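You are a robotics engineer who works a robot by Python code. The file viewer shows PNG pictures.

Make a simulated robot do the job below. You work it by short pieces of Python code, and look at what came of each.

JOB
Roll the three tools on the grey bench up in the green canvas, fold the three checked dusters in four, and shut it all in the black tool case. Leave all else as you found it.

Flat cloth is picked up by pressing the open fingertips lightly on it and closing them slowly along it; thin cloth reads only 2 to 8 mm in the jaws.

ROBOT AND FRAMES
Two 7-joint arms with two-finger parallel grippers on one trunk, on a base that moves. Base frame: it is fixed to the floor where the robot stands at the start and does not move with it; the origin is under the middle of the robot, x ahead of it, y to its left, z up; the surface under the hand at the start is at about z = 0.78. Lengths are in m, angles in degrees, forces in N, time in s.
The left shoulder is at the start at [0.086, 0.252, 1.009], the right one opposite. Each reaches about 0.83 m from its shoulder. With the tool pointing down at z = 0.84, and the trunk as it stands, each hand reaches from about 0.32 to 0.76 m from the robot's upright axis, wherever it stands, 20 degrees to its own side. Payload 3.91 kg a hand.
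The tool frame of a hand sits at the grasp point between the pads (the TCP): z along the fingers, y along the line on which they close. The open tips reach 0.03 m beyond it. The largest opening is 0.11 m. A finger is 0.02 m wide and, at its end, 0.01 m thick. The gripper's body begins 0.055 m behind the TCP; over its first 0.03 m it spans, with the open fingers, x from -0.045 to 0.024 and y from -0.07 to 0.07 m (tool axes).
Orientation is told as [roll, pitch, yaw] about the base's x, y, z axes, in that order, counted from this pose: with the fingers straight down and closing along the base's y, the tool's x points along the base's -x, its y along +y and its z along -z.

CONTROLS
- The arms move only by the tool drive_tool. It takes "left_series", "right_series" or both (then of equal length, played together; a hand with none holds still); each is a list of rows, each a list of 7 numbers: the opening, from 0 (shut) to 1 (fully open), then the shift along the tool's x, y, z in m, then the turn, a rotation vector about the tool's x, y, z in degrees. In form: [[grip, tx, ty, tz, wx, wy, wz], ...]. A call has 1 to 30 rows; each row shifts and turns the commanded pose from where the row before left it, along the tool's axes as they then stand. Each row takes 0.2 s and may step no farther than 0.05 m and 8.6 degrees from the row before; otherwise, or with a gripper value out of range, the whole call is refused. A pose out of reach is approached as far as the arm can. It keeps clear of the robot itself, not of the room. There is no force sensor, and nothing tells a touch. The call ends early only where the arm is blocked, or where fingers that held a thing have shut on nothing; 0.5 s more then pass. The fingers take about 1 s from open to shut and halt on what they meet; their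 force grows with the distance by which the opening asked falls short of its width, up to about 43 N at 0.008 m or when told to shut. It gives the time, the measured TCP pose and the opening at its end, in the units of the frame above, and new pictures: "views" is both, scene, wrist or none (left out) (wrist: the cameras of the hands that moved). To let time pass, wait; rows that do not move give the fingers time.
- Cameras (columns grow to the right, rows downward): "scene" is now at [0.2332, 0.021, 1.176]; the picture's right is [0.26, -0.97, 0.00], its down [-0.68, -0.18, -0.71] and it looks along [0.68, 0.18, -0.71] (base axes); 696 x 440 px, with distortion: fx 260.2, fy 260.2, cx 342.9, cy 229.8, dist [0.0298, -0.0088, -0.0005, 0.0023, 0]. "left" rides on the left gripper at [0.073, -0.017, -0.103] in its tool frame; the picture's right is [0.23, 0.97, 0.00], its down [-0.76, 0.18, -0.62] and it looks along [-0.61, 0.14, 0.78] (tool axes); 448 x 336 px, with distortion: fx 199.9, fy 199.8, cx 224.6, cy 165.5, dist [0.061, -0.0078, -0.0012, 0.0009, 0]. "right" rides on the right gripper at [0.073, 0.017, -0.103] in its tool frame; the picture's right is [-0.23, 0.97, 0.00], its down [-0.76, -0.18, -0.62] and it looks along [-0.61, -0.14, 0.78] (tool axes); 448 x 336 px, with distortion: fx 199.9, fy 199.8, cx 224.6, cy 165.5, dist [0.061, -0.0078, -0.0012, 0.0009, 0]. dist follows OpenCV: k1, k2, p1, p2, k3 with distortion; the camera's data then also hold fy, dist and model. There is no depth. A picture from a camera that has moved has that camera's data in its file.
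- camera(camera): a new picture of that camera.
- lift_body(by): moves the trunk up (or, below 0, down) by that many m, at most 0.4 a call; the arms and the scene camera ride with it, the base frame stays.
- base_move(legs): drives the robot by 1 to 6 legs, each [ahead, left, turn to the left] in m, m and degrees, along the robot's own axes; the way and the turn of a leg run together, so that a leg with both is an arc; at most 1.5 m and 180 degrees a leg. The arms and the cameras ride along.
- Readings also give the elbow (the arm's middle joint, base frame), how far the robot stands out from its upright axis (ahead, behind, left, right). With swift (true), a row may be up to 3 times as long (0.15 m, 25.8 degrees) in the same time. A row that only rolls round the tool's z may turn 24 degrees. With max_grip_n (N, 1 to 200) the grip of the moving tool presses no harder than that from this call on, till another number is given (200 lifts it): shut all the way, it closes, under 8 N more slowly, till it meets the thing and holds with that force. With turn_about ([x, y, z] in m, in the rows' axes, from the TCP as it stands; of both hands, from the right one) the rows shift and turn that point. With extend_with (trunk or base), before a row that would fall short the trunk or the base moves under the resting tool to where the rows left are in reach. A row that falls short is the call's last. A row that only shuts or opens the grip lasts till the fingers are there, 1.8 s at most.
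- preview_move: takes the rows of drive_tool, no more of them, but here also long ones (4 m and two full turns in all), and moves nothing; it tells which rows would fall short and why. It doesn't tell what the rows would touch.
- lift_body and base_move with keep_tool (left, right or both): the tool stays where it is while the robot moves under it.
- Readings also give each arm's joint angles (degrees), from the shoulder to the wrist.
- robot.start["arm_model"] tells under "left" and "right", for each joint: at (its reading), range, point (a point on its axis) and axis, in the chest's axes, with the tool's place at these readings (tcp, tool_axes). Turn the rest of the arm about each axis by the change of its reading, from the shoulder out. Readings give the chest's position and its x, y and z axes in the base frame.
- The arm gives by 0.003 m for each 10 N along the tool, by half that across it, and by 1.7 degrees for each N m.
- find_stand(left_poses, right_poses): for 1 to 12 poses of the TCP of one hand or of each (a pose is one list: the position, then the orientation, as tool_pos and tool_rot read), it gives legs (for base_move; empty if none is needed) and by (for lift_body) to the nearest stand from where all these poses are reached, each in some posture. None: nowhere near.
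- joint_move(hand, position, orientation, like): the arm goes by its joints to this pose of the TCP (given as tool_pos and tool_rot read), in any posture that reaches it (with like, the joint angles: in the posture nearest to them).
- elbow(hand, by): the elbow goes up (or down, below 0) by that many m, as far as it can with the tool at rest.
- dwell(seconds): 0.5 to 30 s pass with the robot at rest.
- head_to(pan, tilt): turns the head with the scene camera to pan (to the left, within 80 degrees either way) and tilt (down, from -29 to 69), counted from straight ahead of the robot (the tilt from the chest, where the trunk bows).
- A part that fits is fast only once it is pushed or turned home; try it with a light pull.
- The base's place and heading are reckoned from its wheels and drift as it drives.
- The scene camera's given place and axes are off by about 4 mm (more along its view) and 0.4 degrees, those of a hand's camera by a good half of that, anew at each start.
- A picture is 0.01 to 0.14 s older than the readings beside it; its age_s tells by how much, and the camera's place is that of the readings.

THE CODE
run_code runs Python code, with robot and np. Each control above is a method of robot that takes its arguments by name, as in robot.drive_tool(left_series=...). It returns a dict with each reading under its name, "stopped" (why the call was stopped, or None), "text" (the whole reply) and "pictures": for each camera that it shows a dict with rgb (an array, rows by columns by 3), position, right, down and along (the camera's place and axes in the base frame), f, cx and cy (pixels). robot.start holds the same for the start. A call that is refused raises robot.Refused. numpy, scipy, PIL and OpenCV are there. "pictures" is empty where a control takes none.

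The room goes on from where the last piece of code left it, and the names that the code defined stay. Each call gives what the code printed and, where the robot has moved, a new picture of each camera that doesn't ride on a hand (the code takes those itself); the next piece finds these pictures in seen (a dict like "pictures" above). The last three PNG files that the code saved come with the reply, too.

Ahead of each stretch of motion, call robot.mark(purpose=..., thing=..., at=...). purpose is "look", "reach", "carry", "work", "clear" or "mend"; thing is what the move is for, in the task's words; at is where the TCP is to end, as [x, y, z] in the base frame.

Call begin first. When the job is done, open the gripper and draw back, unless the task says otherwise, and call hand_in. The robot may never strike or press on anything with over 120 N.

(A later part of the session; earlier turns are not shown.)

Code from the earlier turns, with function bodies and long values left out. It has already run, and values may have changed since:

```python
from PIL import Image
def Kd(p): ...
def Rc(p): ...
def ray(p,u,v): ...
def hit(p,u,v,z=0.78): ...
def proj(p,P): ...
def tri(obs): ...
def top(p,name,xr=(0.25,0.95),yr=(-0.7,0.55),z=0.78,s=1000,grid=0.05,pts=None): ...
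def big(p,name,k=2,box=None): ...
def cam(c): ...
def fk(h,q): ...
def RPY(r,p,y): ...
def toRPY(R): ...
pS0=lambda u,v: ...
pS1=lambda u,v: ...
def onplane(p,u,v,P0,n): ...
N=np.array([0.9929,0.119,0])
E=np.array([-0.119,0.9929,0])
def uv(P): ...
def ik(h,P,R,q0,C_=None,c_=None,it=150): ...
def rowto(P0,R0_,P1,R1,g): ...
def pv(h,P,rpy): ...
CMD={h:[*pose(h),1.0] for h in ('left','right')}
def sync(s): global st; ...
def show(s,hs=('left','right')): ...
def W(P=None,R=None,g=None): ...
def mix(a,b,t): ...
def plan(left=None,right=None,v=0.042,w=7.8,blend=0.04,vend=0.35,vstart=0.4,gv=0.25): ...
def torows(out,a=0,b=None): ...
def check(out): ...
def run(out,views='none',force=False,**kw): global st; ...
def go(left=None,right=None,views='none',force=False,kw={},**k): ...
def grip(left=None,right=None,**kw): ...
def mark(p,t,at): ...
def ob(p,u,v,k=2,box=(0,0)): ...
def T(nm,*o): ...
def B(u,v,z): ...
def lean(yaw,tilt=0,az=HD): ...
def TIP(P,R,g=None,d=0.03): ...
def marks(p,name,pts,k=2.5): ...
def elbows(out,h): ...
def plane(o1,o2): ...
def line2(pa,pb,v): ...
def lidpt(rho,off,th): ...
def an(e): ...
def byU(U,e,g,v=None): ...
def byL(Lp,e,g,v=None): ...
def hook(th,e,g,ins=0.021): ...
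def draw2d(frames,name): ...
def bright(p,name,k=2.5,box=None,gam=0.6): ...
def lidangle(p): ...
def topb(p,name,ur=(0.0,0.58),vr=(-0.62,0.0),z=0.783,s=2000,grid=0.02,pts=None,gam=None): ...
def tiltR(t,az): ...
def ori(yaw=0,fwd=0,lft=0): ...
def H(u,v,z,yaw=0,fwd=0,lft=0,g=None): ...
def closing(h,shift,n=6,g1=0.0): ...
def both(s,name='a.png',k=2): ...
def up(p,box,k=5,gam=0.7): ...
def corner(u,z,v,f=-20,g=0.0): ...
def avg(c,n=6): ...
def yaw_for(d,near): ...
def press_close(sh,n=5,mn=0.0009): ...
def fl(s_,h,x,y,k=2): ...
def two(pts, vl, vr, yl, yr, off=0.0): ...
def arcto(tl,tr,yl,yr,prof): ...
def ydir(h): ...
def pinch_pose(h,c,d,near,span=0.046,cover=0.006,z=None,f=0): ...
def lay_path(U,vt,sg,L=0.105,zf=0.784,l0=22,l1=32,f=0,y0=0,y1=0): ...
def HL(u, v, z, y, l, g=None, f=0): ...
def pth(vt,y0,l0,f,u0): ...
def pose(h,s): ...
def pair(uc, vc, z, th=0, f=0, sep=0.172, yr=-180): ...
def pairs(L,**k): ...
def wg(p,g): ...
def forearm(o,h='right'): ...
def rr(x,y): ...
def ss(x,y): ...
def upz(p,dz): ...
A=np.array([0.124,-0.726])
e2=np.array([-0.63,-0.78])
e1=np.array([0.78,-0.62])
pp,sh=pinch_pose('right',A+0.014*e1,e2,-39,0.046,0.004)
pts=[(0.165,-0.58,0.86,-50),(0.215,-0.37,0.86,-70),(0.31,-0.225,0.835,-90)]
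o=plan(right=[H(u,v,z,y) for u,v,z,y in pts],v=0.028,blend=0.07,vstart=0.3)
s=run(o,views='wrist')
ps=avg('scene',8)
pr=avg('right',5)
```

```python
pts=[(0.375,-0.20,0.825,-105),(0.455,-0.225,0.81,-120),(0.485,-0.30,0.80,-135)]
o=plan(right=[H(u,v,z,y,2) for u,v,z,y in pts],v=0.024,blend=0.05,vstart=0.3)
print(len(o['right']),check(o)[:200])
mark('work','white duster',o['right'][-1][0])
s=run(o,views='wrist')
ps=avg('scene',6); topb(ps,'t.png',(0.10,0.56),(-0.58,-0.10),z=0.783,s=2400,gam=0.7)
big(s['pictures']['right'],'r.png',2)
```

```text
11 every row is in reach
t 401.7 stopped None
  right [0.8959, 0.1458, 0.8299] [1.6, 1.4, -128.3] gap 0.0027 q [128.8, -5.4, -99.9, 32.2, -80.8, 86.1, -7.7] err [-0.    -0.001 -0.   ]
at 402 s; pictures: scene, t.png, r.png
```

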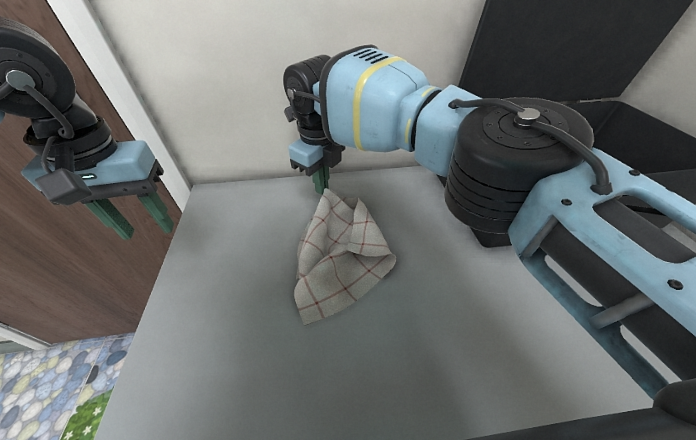

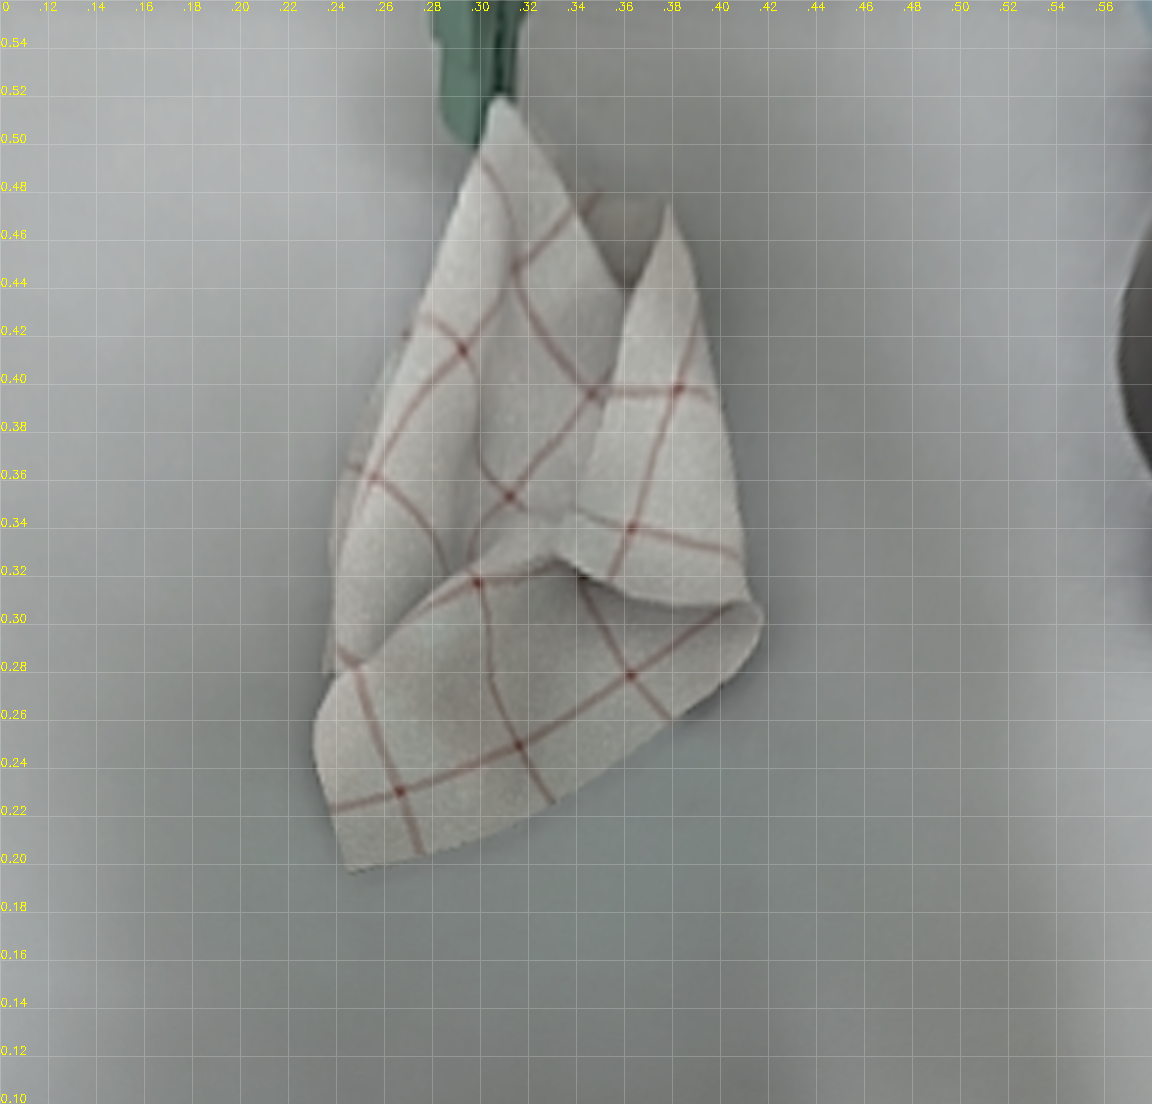

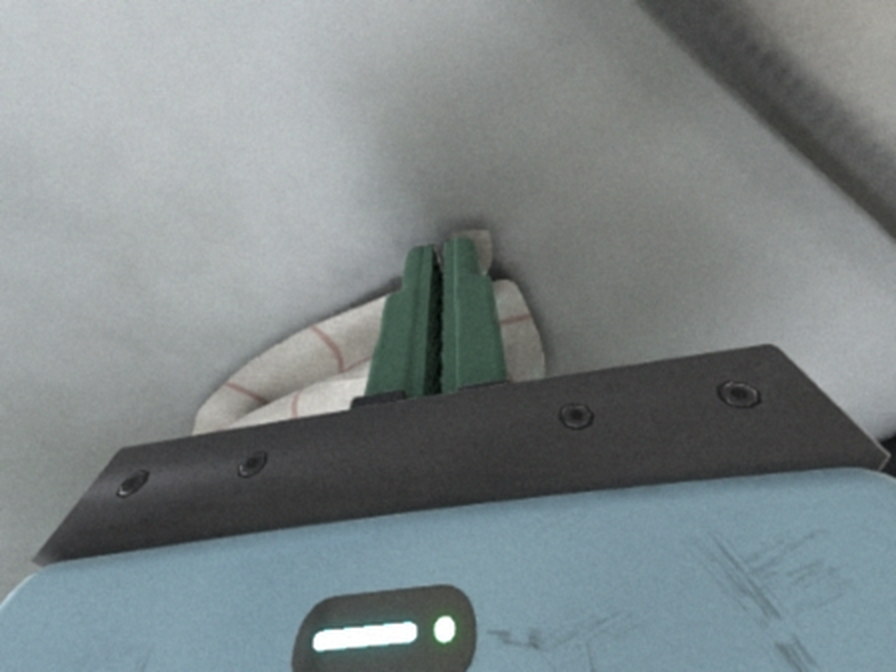

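```python
D=np.array([0.194,-0.247]); dD=np.array([0.29,-0.957]); nD=np.array([0.957,0.29])
pL,shL=pinch_pose('left',D+0.015*nD,dD,17,0.05,0.007)
mark('reach','white duster',pL[0])
o=plan(left=[H(0.25,-0.16,0.885,12,g=0.45),upz(pL,0.10)]); print(check(o)[:200])
s=run(o,views='wrist')
pl=avg('left',5); Image.fromarray(up(pl,(20,0,360,200),3.6,0.7)[::-1,::-1]).save('l.png')
topb(pl,'t.png',(0.16,0.42),(-0.44,-0.18),z=0.783,s=3800,gam=0.7,pts=[D])
Image.fromarray(up(ps,(285,180,405,330),7,0.6)).save('s.png')
```

```text
every row is in reach
t 403.9 stopped None
  left [0.6282, 0.1409, 0.9105] [-0.1, -0.1, 23.6] gap 0.0495 q [137.8, 14.3, -87.3, 107.4, -76.7, 91.7, -69.8] err [-0.    -0.001 -0.001]
at 404 s; pictures: scene, l.png, t.png, s.png
```

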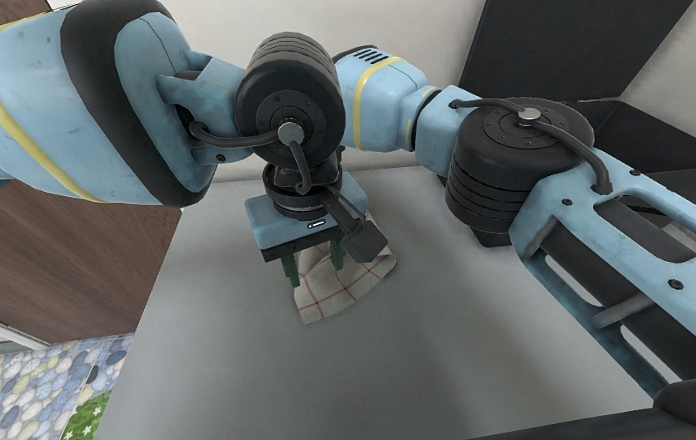

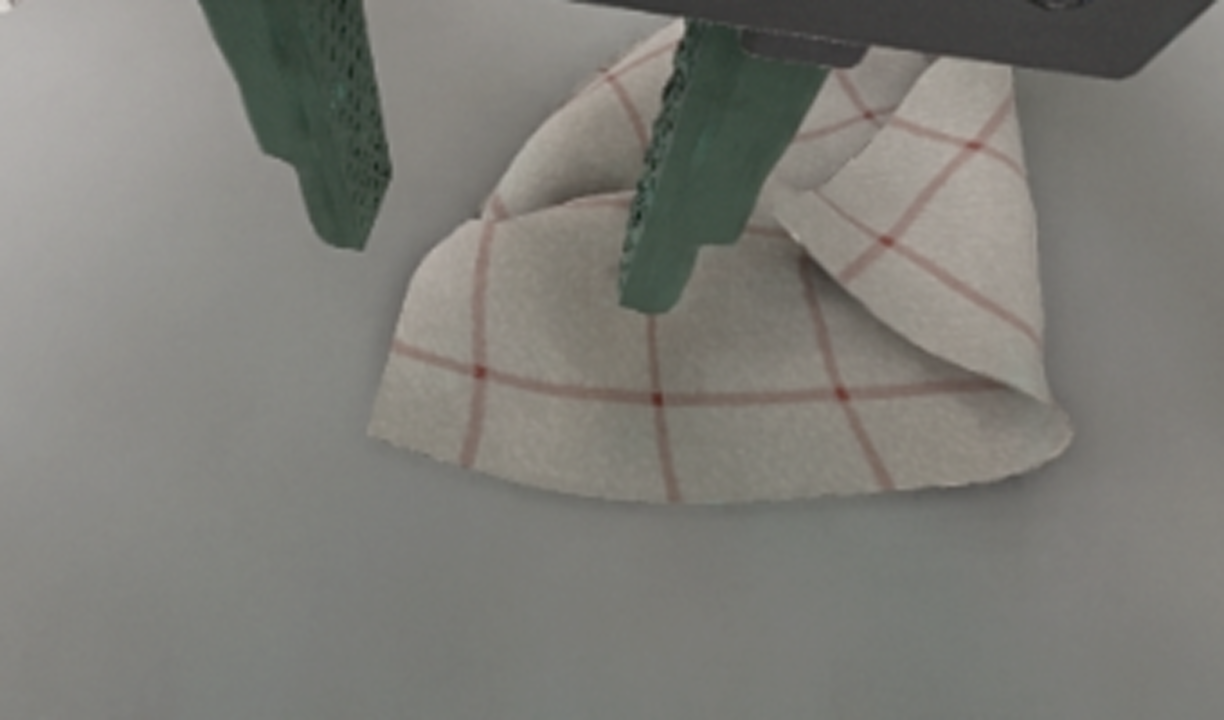

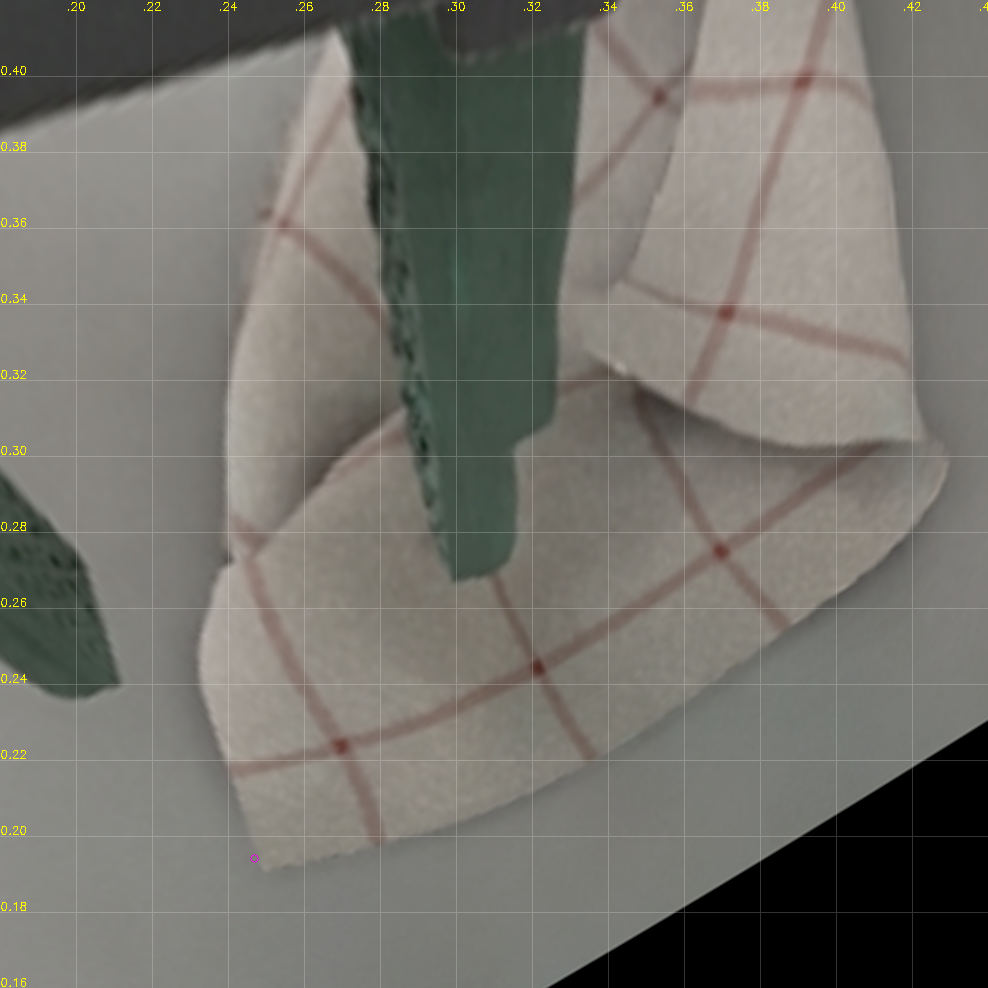

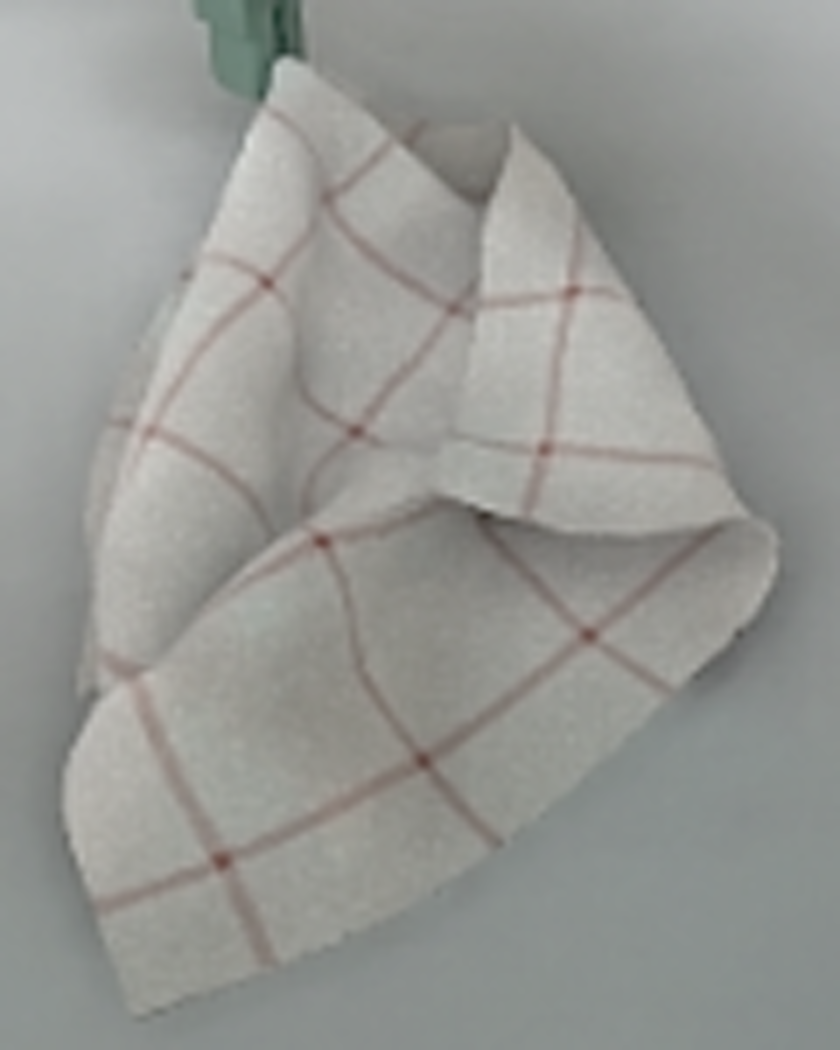

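```python
D=np.array([0.191,-0.249]); dD=np.array([0.28,-0.96]); nD=np.array([0.96,0.28])
pL,shL=pinch_pose('left',D+0.015*nD,dD,17,0.05,0.007)
o=plan(left=[upz(pL,0.02),pL,(pL[0]+shL,None,0.0)]); print(check(o)[:300])
s=go(left=[upz(pL,0.02),pL],vend=0.15,blend=0.008,v=0.03)
mark('work','white duster',pL[0]+shL)
s=press_close({'left':shL},10)
if s['left_finger_gap']>0.0015:
    s=go(left=[(CMD['left'][0]+0.015*E-0.008*N+[0,0,0.025],None,None)],views='wrist',v=0.012,vstart=0.3)
big(s['pictures']['left'],'l.png',2)
print(uv(CMD['left'][0]),uv(CMD['right'][0]),np.linalg.norm(CMD['left'][0]-CMD['right'][0]))
```

```text
every row is in reach
t 405.3 stopped None
  left [0.6262, 0.1384, 0.814] [-0.4, -0.1, 23.2] gap 0.0495 q [128.8, 14.0, -94.7, 109.9, -88.2, 84.9, -68.1] err [ 0.001 -0.001  0.003]
t 407.8 stopped None
  left [0.6352, 0.1155, 0.8141] [0.0, -0.2, 23.2] gap 0.0025 q [128.5, 9.7, -94.4, 105.0, -88.0, 85.5, -68.6] err [-0.    -0.     0.003]
t 409.0 stopped None
  left [0.6263, 0.1296, 0.8364] [0.0, -0.1, 23.2] gap 0.0025 q [131.5, 12.4, -93.1, 108.6, -85.0, 86.4, -67.8] err [ 0.001 -0.     0.   ]
[ 0.213 -0.285  0.836] [ 0.484 -0.3    0.83 ] 0.2711037971118392
at 409 s; pictures: scene, l.png
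```

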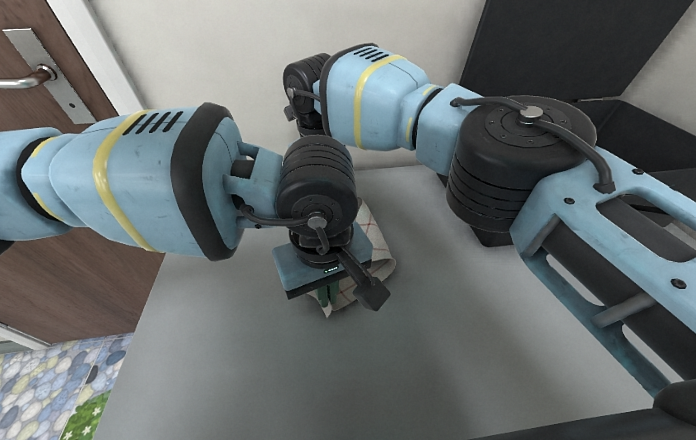

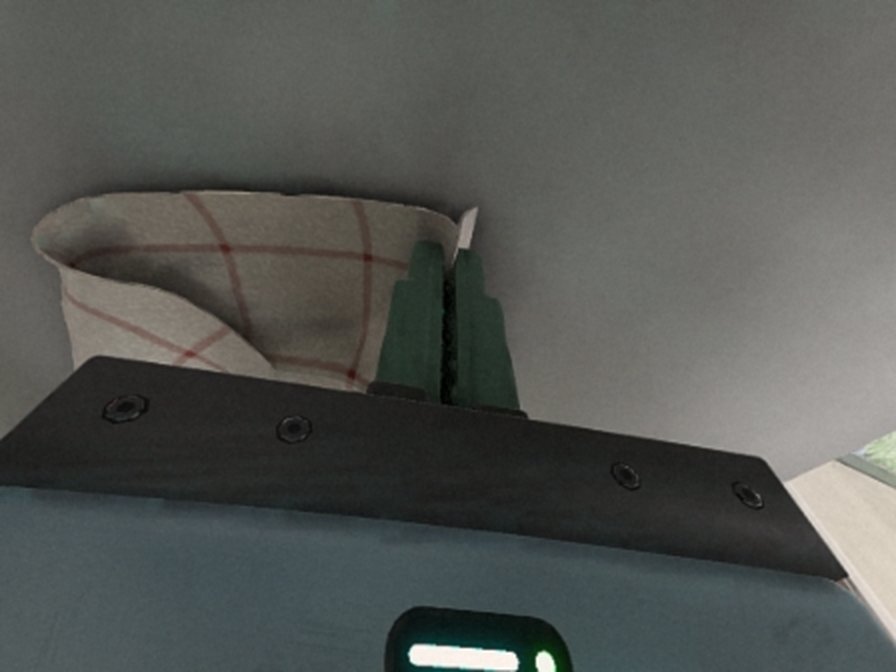

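```python
Lp=[H(0.208,-0.255,0.88,8),H(0.205,-0.205,0.965,-3,4)]; Rp=[H(0.478,-0.315,0.88,-140,3),H(0.46,-0.34,0.965,-148,6)]
o=plan(left=Lp,right=Rp,v=0.02,vstart=0.3); print(check(o)[:300])
mark('work','white duster',Lp[-1][0])
s=run(o,views='wrist')
both(s,'a.png')
ps=cam('scene'); big(ps,'s.png',3,(170,60,520,360))
```

```text
every row is in reach
t 411.7 stopped None
  left [0.6063, 0.207, 0.9944] [0.4, -4.0, 3.8] gap 0.0025 q [144.7, 25.1, -78.7, 114.4, -69.6, 100.2, -90.6] err [ 0.    -0.001 -0.001]
  right [0.8736, 0.1033, 0.9947] [3.1, 5.0, -141.1] gap 0.0025 q [145.7, 6.1, -97.0, 49.6, -75.4, 95.4, 11.4] err [-0.001 -0.001 -0.   ]
at 412 s; pictures: scene, a.png, s.png
```

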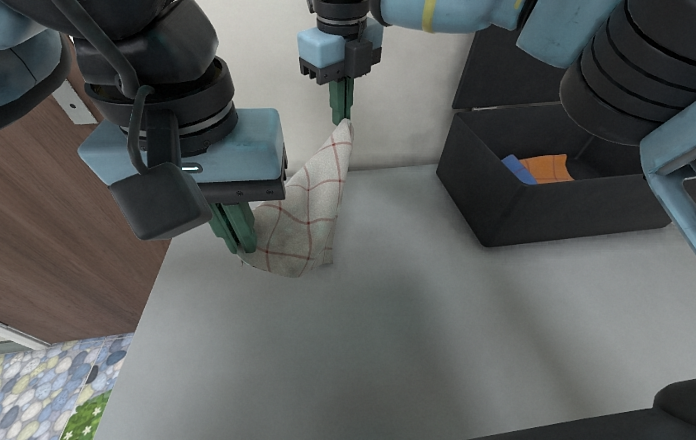

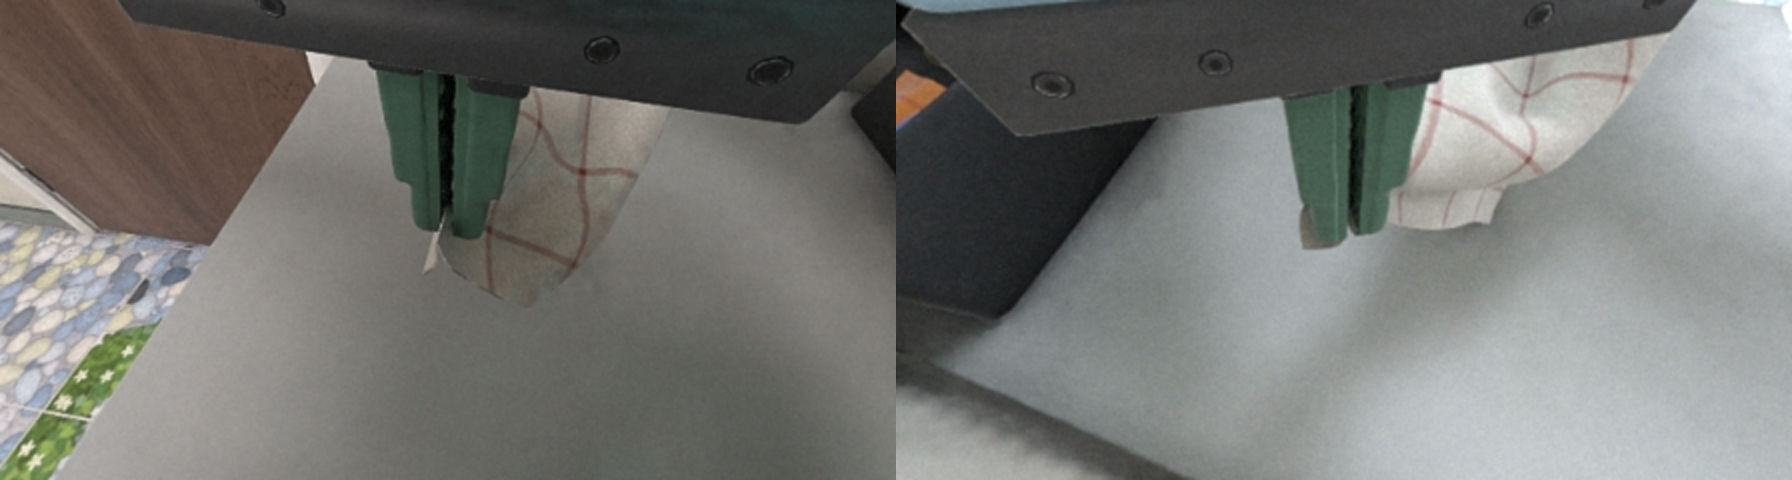

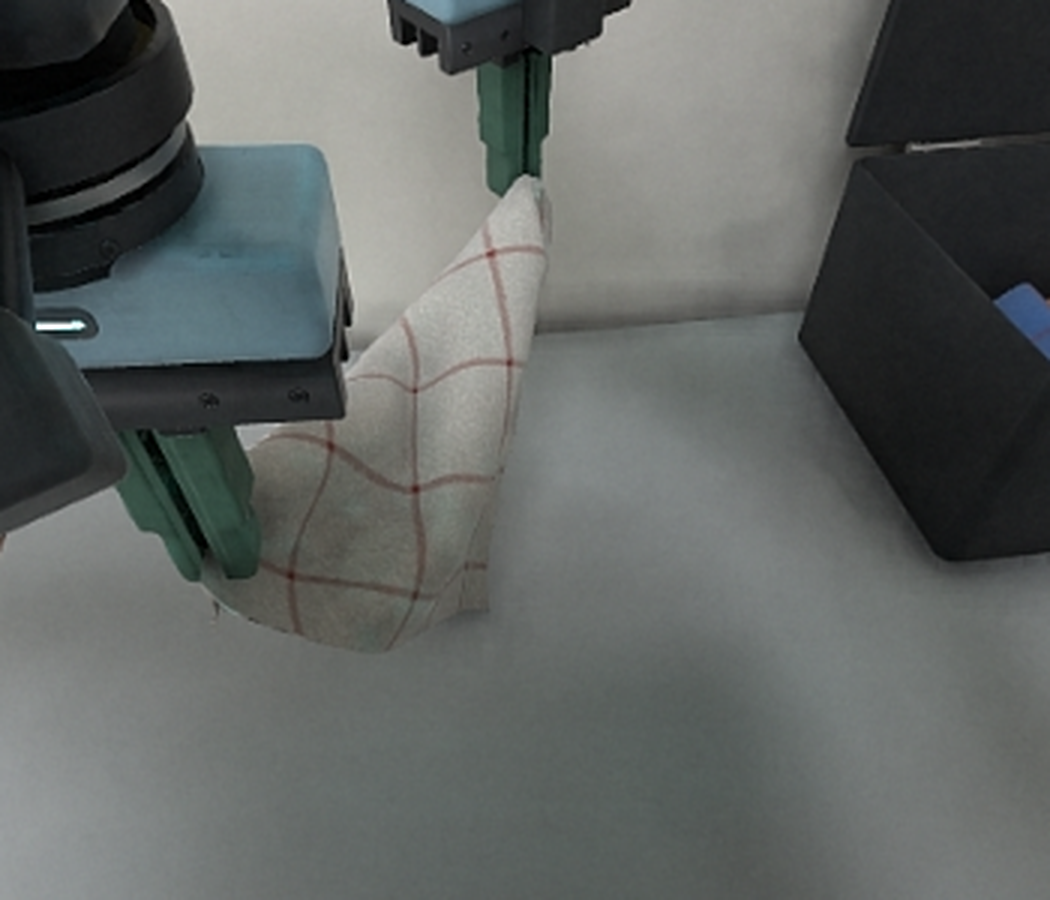

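```python
Lp=[H(0.213,-0.16,0.915,-6,3),H(0.222,-0.11,0.845,-8,0),H(0.228,-0.085,0.805,-8,0)]; Rp=[H(0.463,-0.30,0.915,-150,7),H(0.47,-0.258,0.845,-152,8),H(0.474,-0.236,0.808,-153,8)]
o=plan(left=Lp,right=Rp,v=0.02,vstart=0.3,blend=0.02); print(check(o)[:300])
mark('work','white duster',Lp[-1][0])
s=run(o,views='wrist')
both(s,'a.png')
ps=avg('scene',6); topb(ps,'t.png',(0.12,0.52),(-0.48,-0.02),z=0.783,s=2500,gam=0.7)
```

```text
every row is in reach
t 415.3 stopped None
  left [0.6167, 0.329, 0.8352] [0.2, -0.1, -1.0] gap 0.0025 q [126.6, 47.6, -88.3, 125.0, -87.9, 91.8, -110.4] err [ 0.    -0.001  0.   ]
  right [0.8738, 0.2084, 0.8374] [4.1, 7.2, -145.8] gap 0.0025 q [131.1, -10.1, -101.8, 36.7, -82.5, 81.5, 19.5] err [-0.001 -0.    -0.   ]
at 416 s; pictures: scene, a.png, t.png
```

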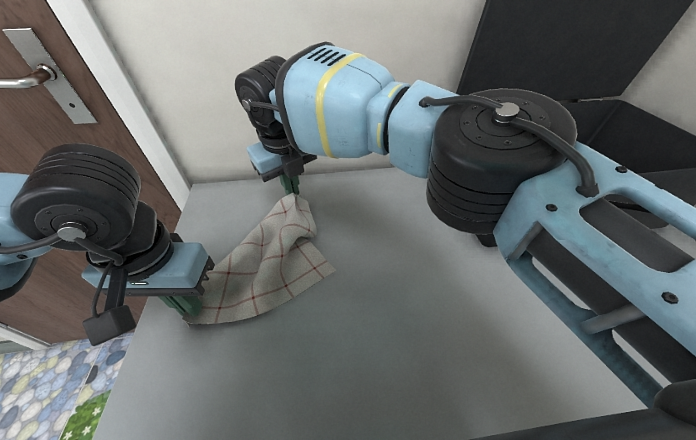

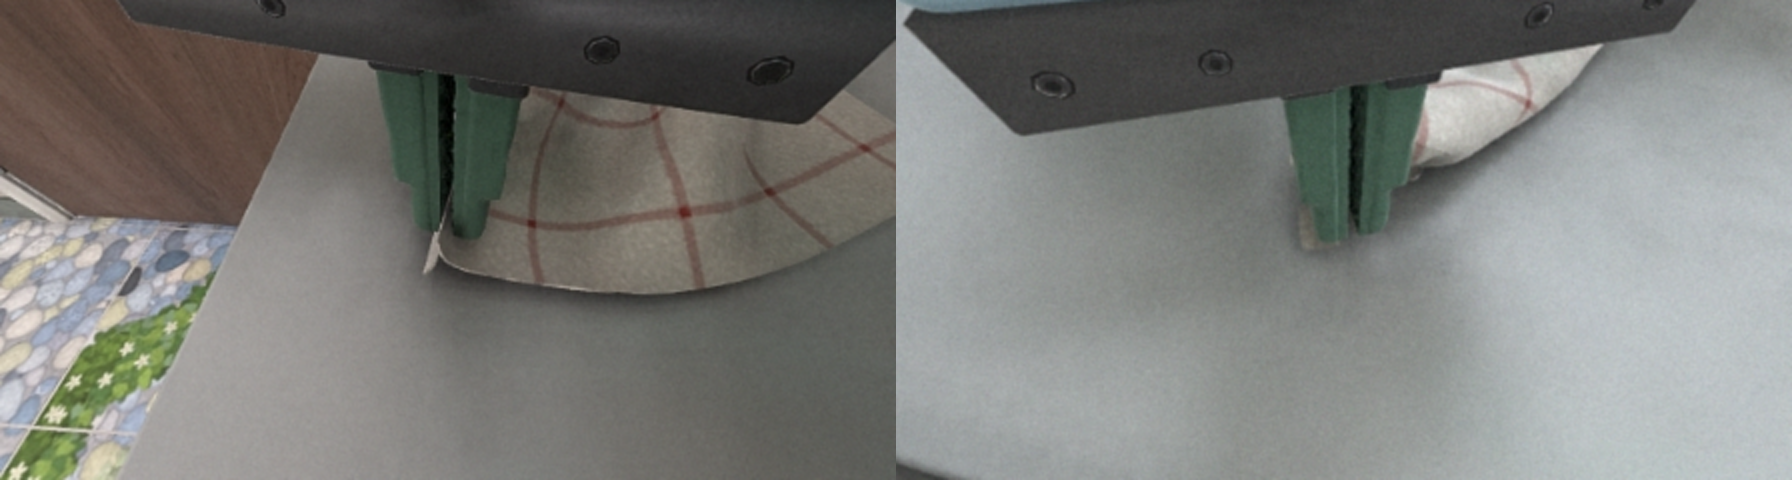

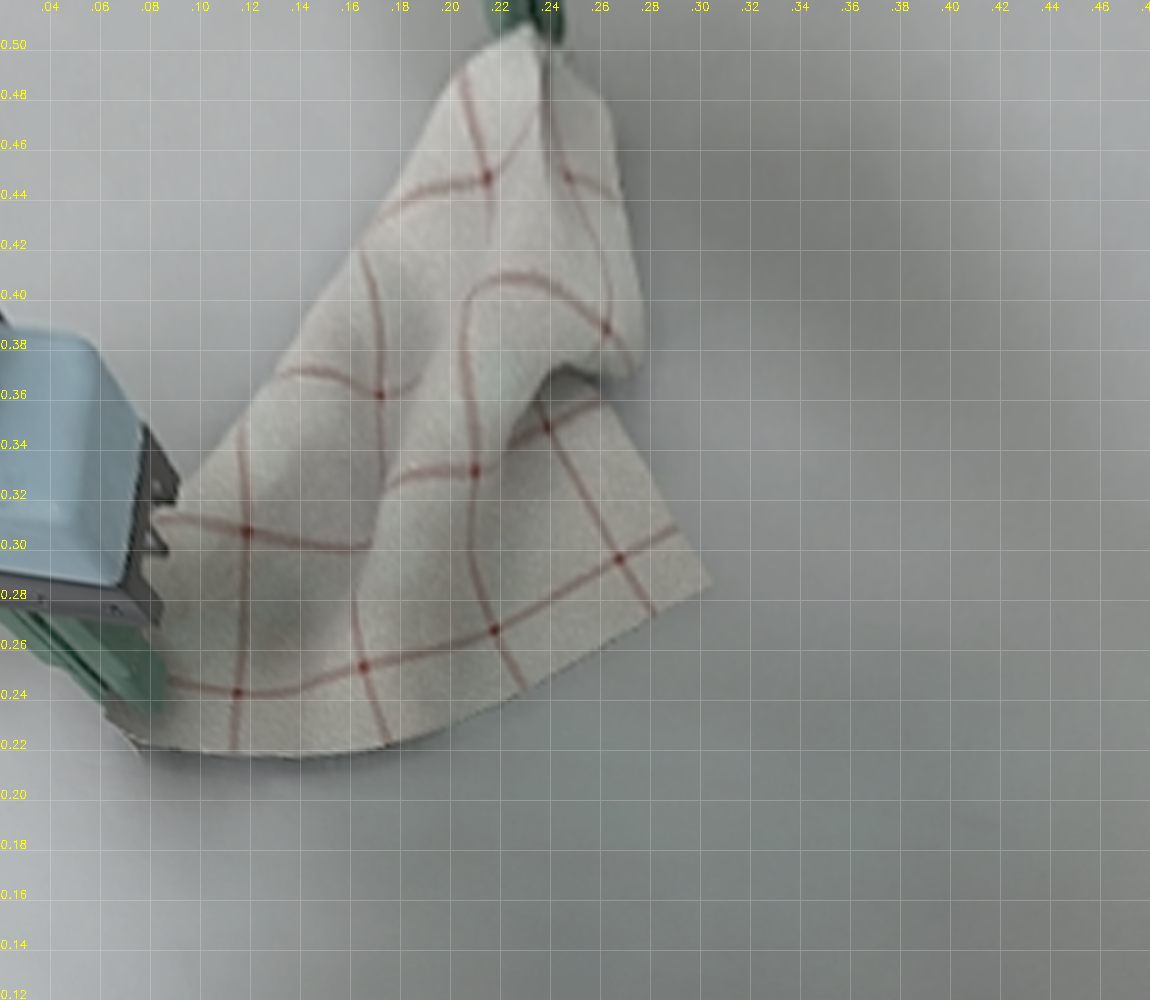

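```python
cr=np.array([0.286,-0.307]); dr=np.array([-0.52,0.855]); nr=np.array([0.85,0.53])
pR,shR=pinch_pose('right',cr+0.015*nr,dr,-149,0.05,0.007)
s=go(right=[H(0.475,-0.236,0.812,-153,8,g=0.3)],gv=0.15)
mark('reach','white duster',pR[0])
o=plan(right=[H(0.475,-0.24,0.865,-153,8,g=0.4),upz(pR,0.085),upz(pR,0.04)],blend=0.03); print(check(o)[:200])
s=run(o,views='wrist')
pr=avg('right',4); topb(pr,'t.png',(0.20,0.36),(-0.34,-0.16),z=0.783,s=5000,gam=0.9,pts=[cr,uv(pR[0])[:2]])
```

```text
t 416.9 stopped None
  right [0.876, 0.2077, 0.8413] [4.0, 7.1, -145.7] gap 0.0333 q [131.2, -10.6, -101.6, 35.3, -82.2, 82.0, 18.4] err [ 0.    -0.001 -0.   ]
every row is in reach
t 418.9 stopped None
  right [0.6921, 0.1498, 0.8496] [-0.2, -0.1, -141.9] gap 0.0503 q [137.9, 13.3, -99.9, 96.9, -78.3, 81.7, 50.5] err [-0.    -0.001 -0.   ]
at 419 s; pictures: scene, t.png
```

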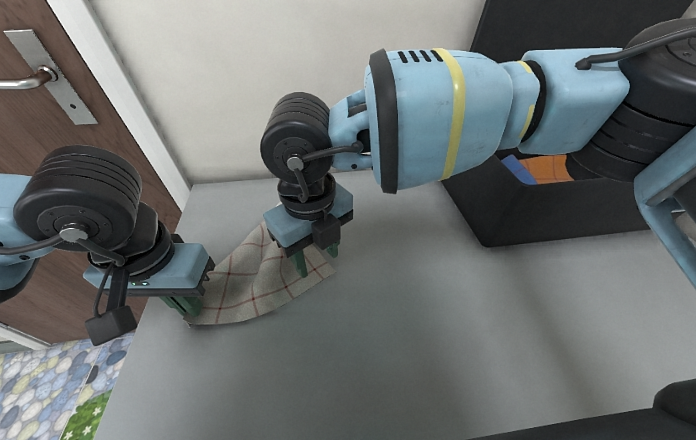

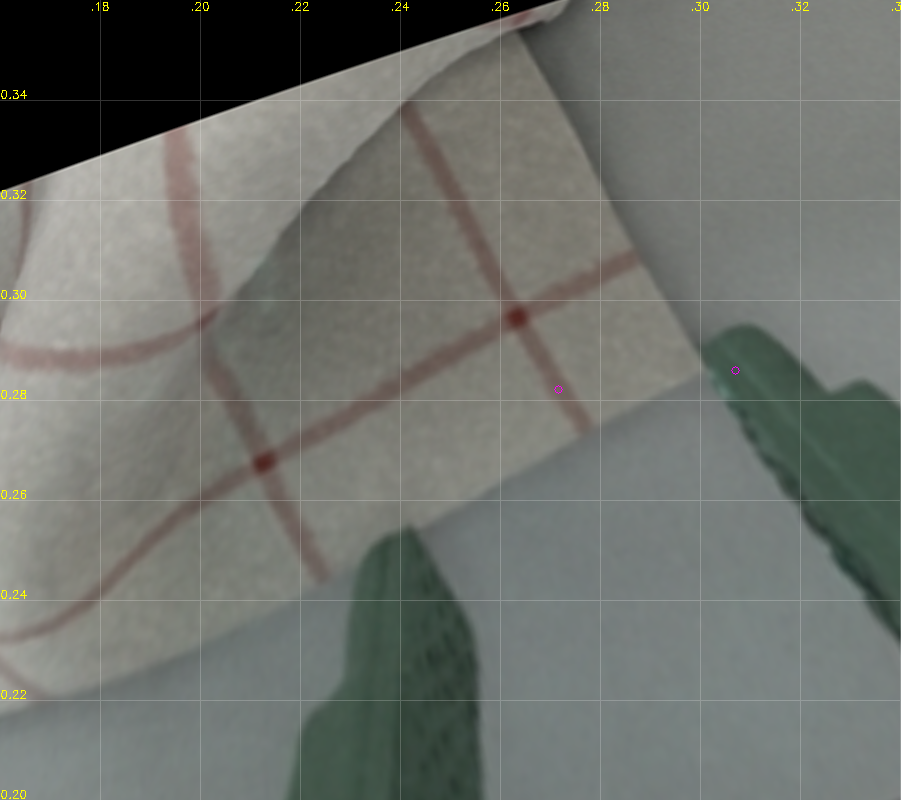

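```python
cr=np.array([0.287,-0.302]); dr=np.array([-0.49,0.872]); nr=np.array([0.872,0.49])
pR,shR=pinch_pose('right',cr+0.015*nr,dr,-149,0.05,0.007)
s=go(right=[upz(pR,0.012),pR],vend=0.15,blend=0.005)
mark('work','white duster',pR[0]+shR)
s=press_close({'right':shR},10)
if s['right_finger_gap']>0.0015:
    s=go(right=[(CMD['right'][0]+[0,0,0.026],None,None)],views='wrist',v=0.012,vstart=0.3)
big(s['pictures']['right'],'r.png',2)
print(uv(CMD['left'][0]),uv(CMD['right'][0]),np.linalg.norm(CMD['left'][0]-CMD['right'][0]))
```

```text
t 419.9 stopped None
  right [0.6939, 0.1557, 0.8122] [-0.2, -0.1, -143.7] gap 0.0503 q [135.3, 11.7, -103.1, 95.7, -80.8, 78.1, 52.5] err [-0.    -0.     0.002]
t 422.4 stopped None
  right [0.68, 0.1754, 0.8123] [0.4, 0.1, -144.1] gap 0.0025 q [135.4, 8.4, -102.7, 95.3, -81.2, 78.3, 55.9] err [ 0.001 -0.001  0.003]
t 423.7 stopped None
  right [0.6793, 0.1753, 0.8354] [0.3, -0.1, -144.0] gap 0.0025 q [137.2, 8.7, -100.9, 95.2, -79.0, 80.4, 55.4] err [-0.    -0.001 -0.   ]
[ 0.228 -0.085  0.835] [ 0.272 -0.245  0.836] 0.165943794061049
at 424 s; pictures: scene, r.png
```

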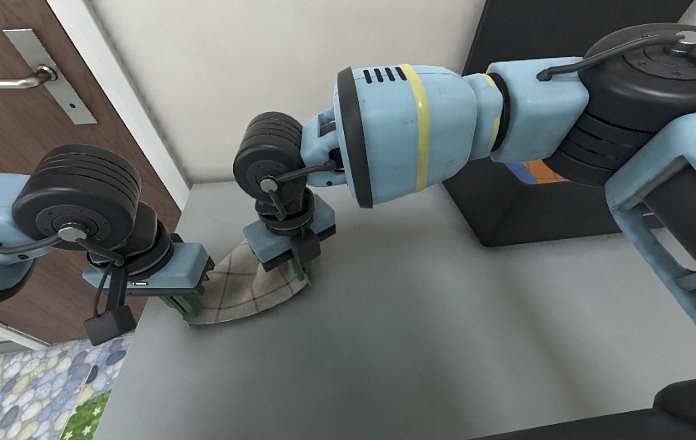

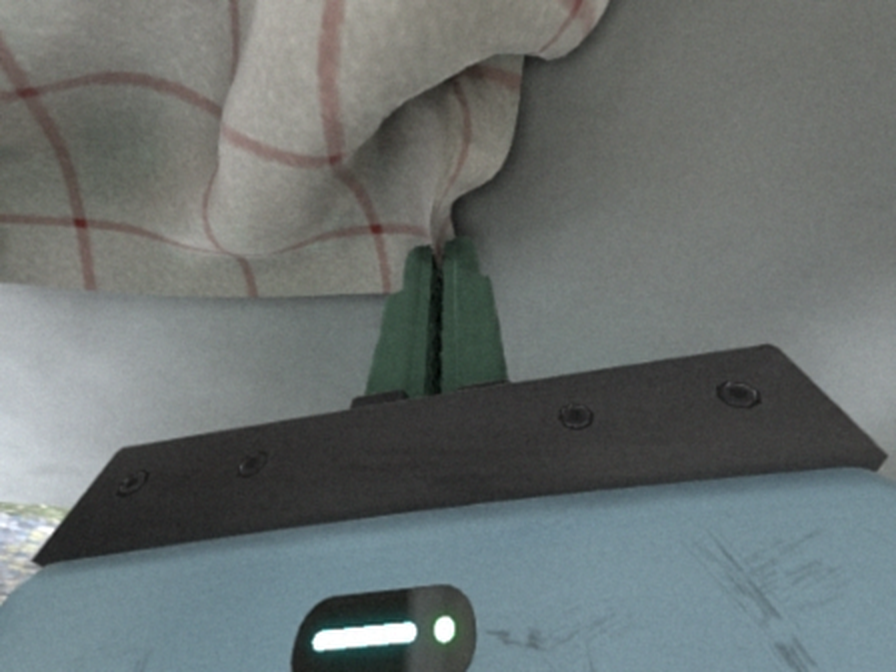

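```python
SEP=0.168
K=pairs([(0.258,-0.185,0.875,12,0),(0.272,-0.225,0.96,6,7),(0.284,-0.262,1.04,2,14),(0.29,-0.277,1.09,0,18)],sep=SEP,yr=-180)
o=plan(**K,v=0.025,vstart=0.3); print(len(o['left']),check(o)[:300])
mark('work','white duster',o['right'][-1][0])
s=run(o,views='wrist')
both(s,'a.png')
ps=cam('scene'); big(ps,'s.png',3,(130,0,480,330))
```

```text
14 every row is in reach
t 427.0 stopped None
  left [0.6821, 0.2281, 1.1182] [0.2, -18.0, 6.9] gap 0.0025 q [154.3, 22.1, -74.8, 94.8, -77.6, 108.3, -104.0] err [ 0.    -0.001 -0.   ]
  right [0.7008, 0.0621, 1.1186] [0.3, 17.8, -173.1] gap 0.0025 q [162.4, 25.4, -85.3, 96.0, -71.0, 101.0, 73.2] err [-0.001  0.     0.   ]
at 428 s; pictures: scene, a.png, s.png
```

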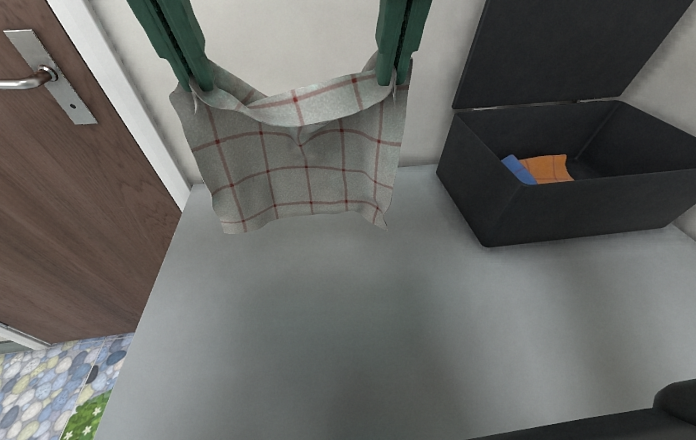

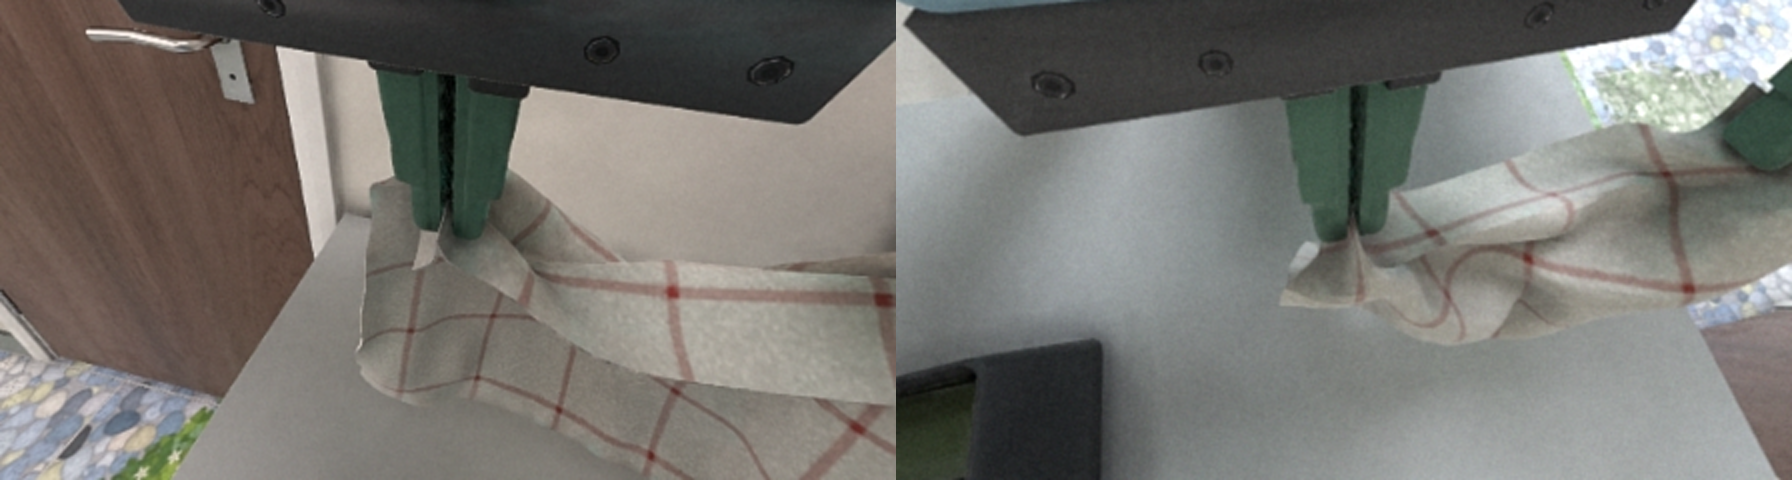

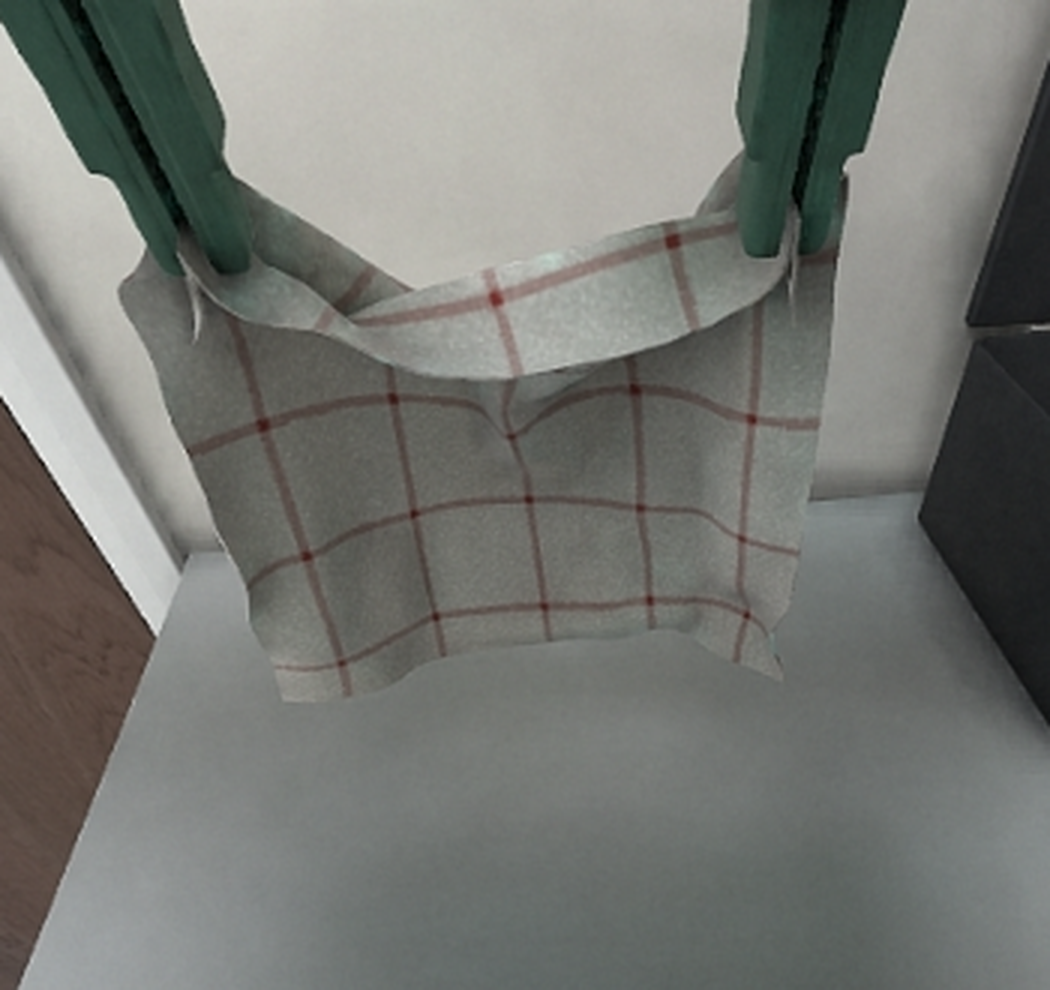

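```python
K=pairs([(0.262,-0.277,1.045,0,11),(0.295,-0.277,1.012,0,8),(0.365,-0.277,0.955,0,4),(0.437,-0.277,0.897,0,2)],sep=SEP,yr=-180)
o=plan(**K,v=0.022,vstart=0.3,blend=0.02); print(check(o)[:200])
mark('work','white duster',o['right'][-1][0])
s=run(o,views='wrist')
ps=avg('scene',5); topb(ps,'t.png',(0.24,0.54),(-0.48,-0.08),z=0.783,s=2800,gam=0.7)
both(s,'a.png')
```

```text
every row is in reach
t 434.0 stopped None
  left [0.8357, 0.2461, 0.9271] [-0.1, -2.2, 6.6] gap 0.0025 q [136.2, 11.9, -89.5, 61.6, -83.5, 96.0, -130.3] err [-0.    -0.001  0.   ]
  right [0.8549, 0.0797, 0.9266] [-0.2, 1.9, -173.0] gap 0.0025 q [139.3, 14.0, -95.4, 63.4, -78.3, 93.0, 49.1] err [-0.001 -0.001 -0.   ]
at 434 s; pictures: scene, t.png, a.png
```

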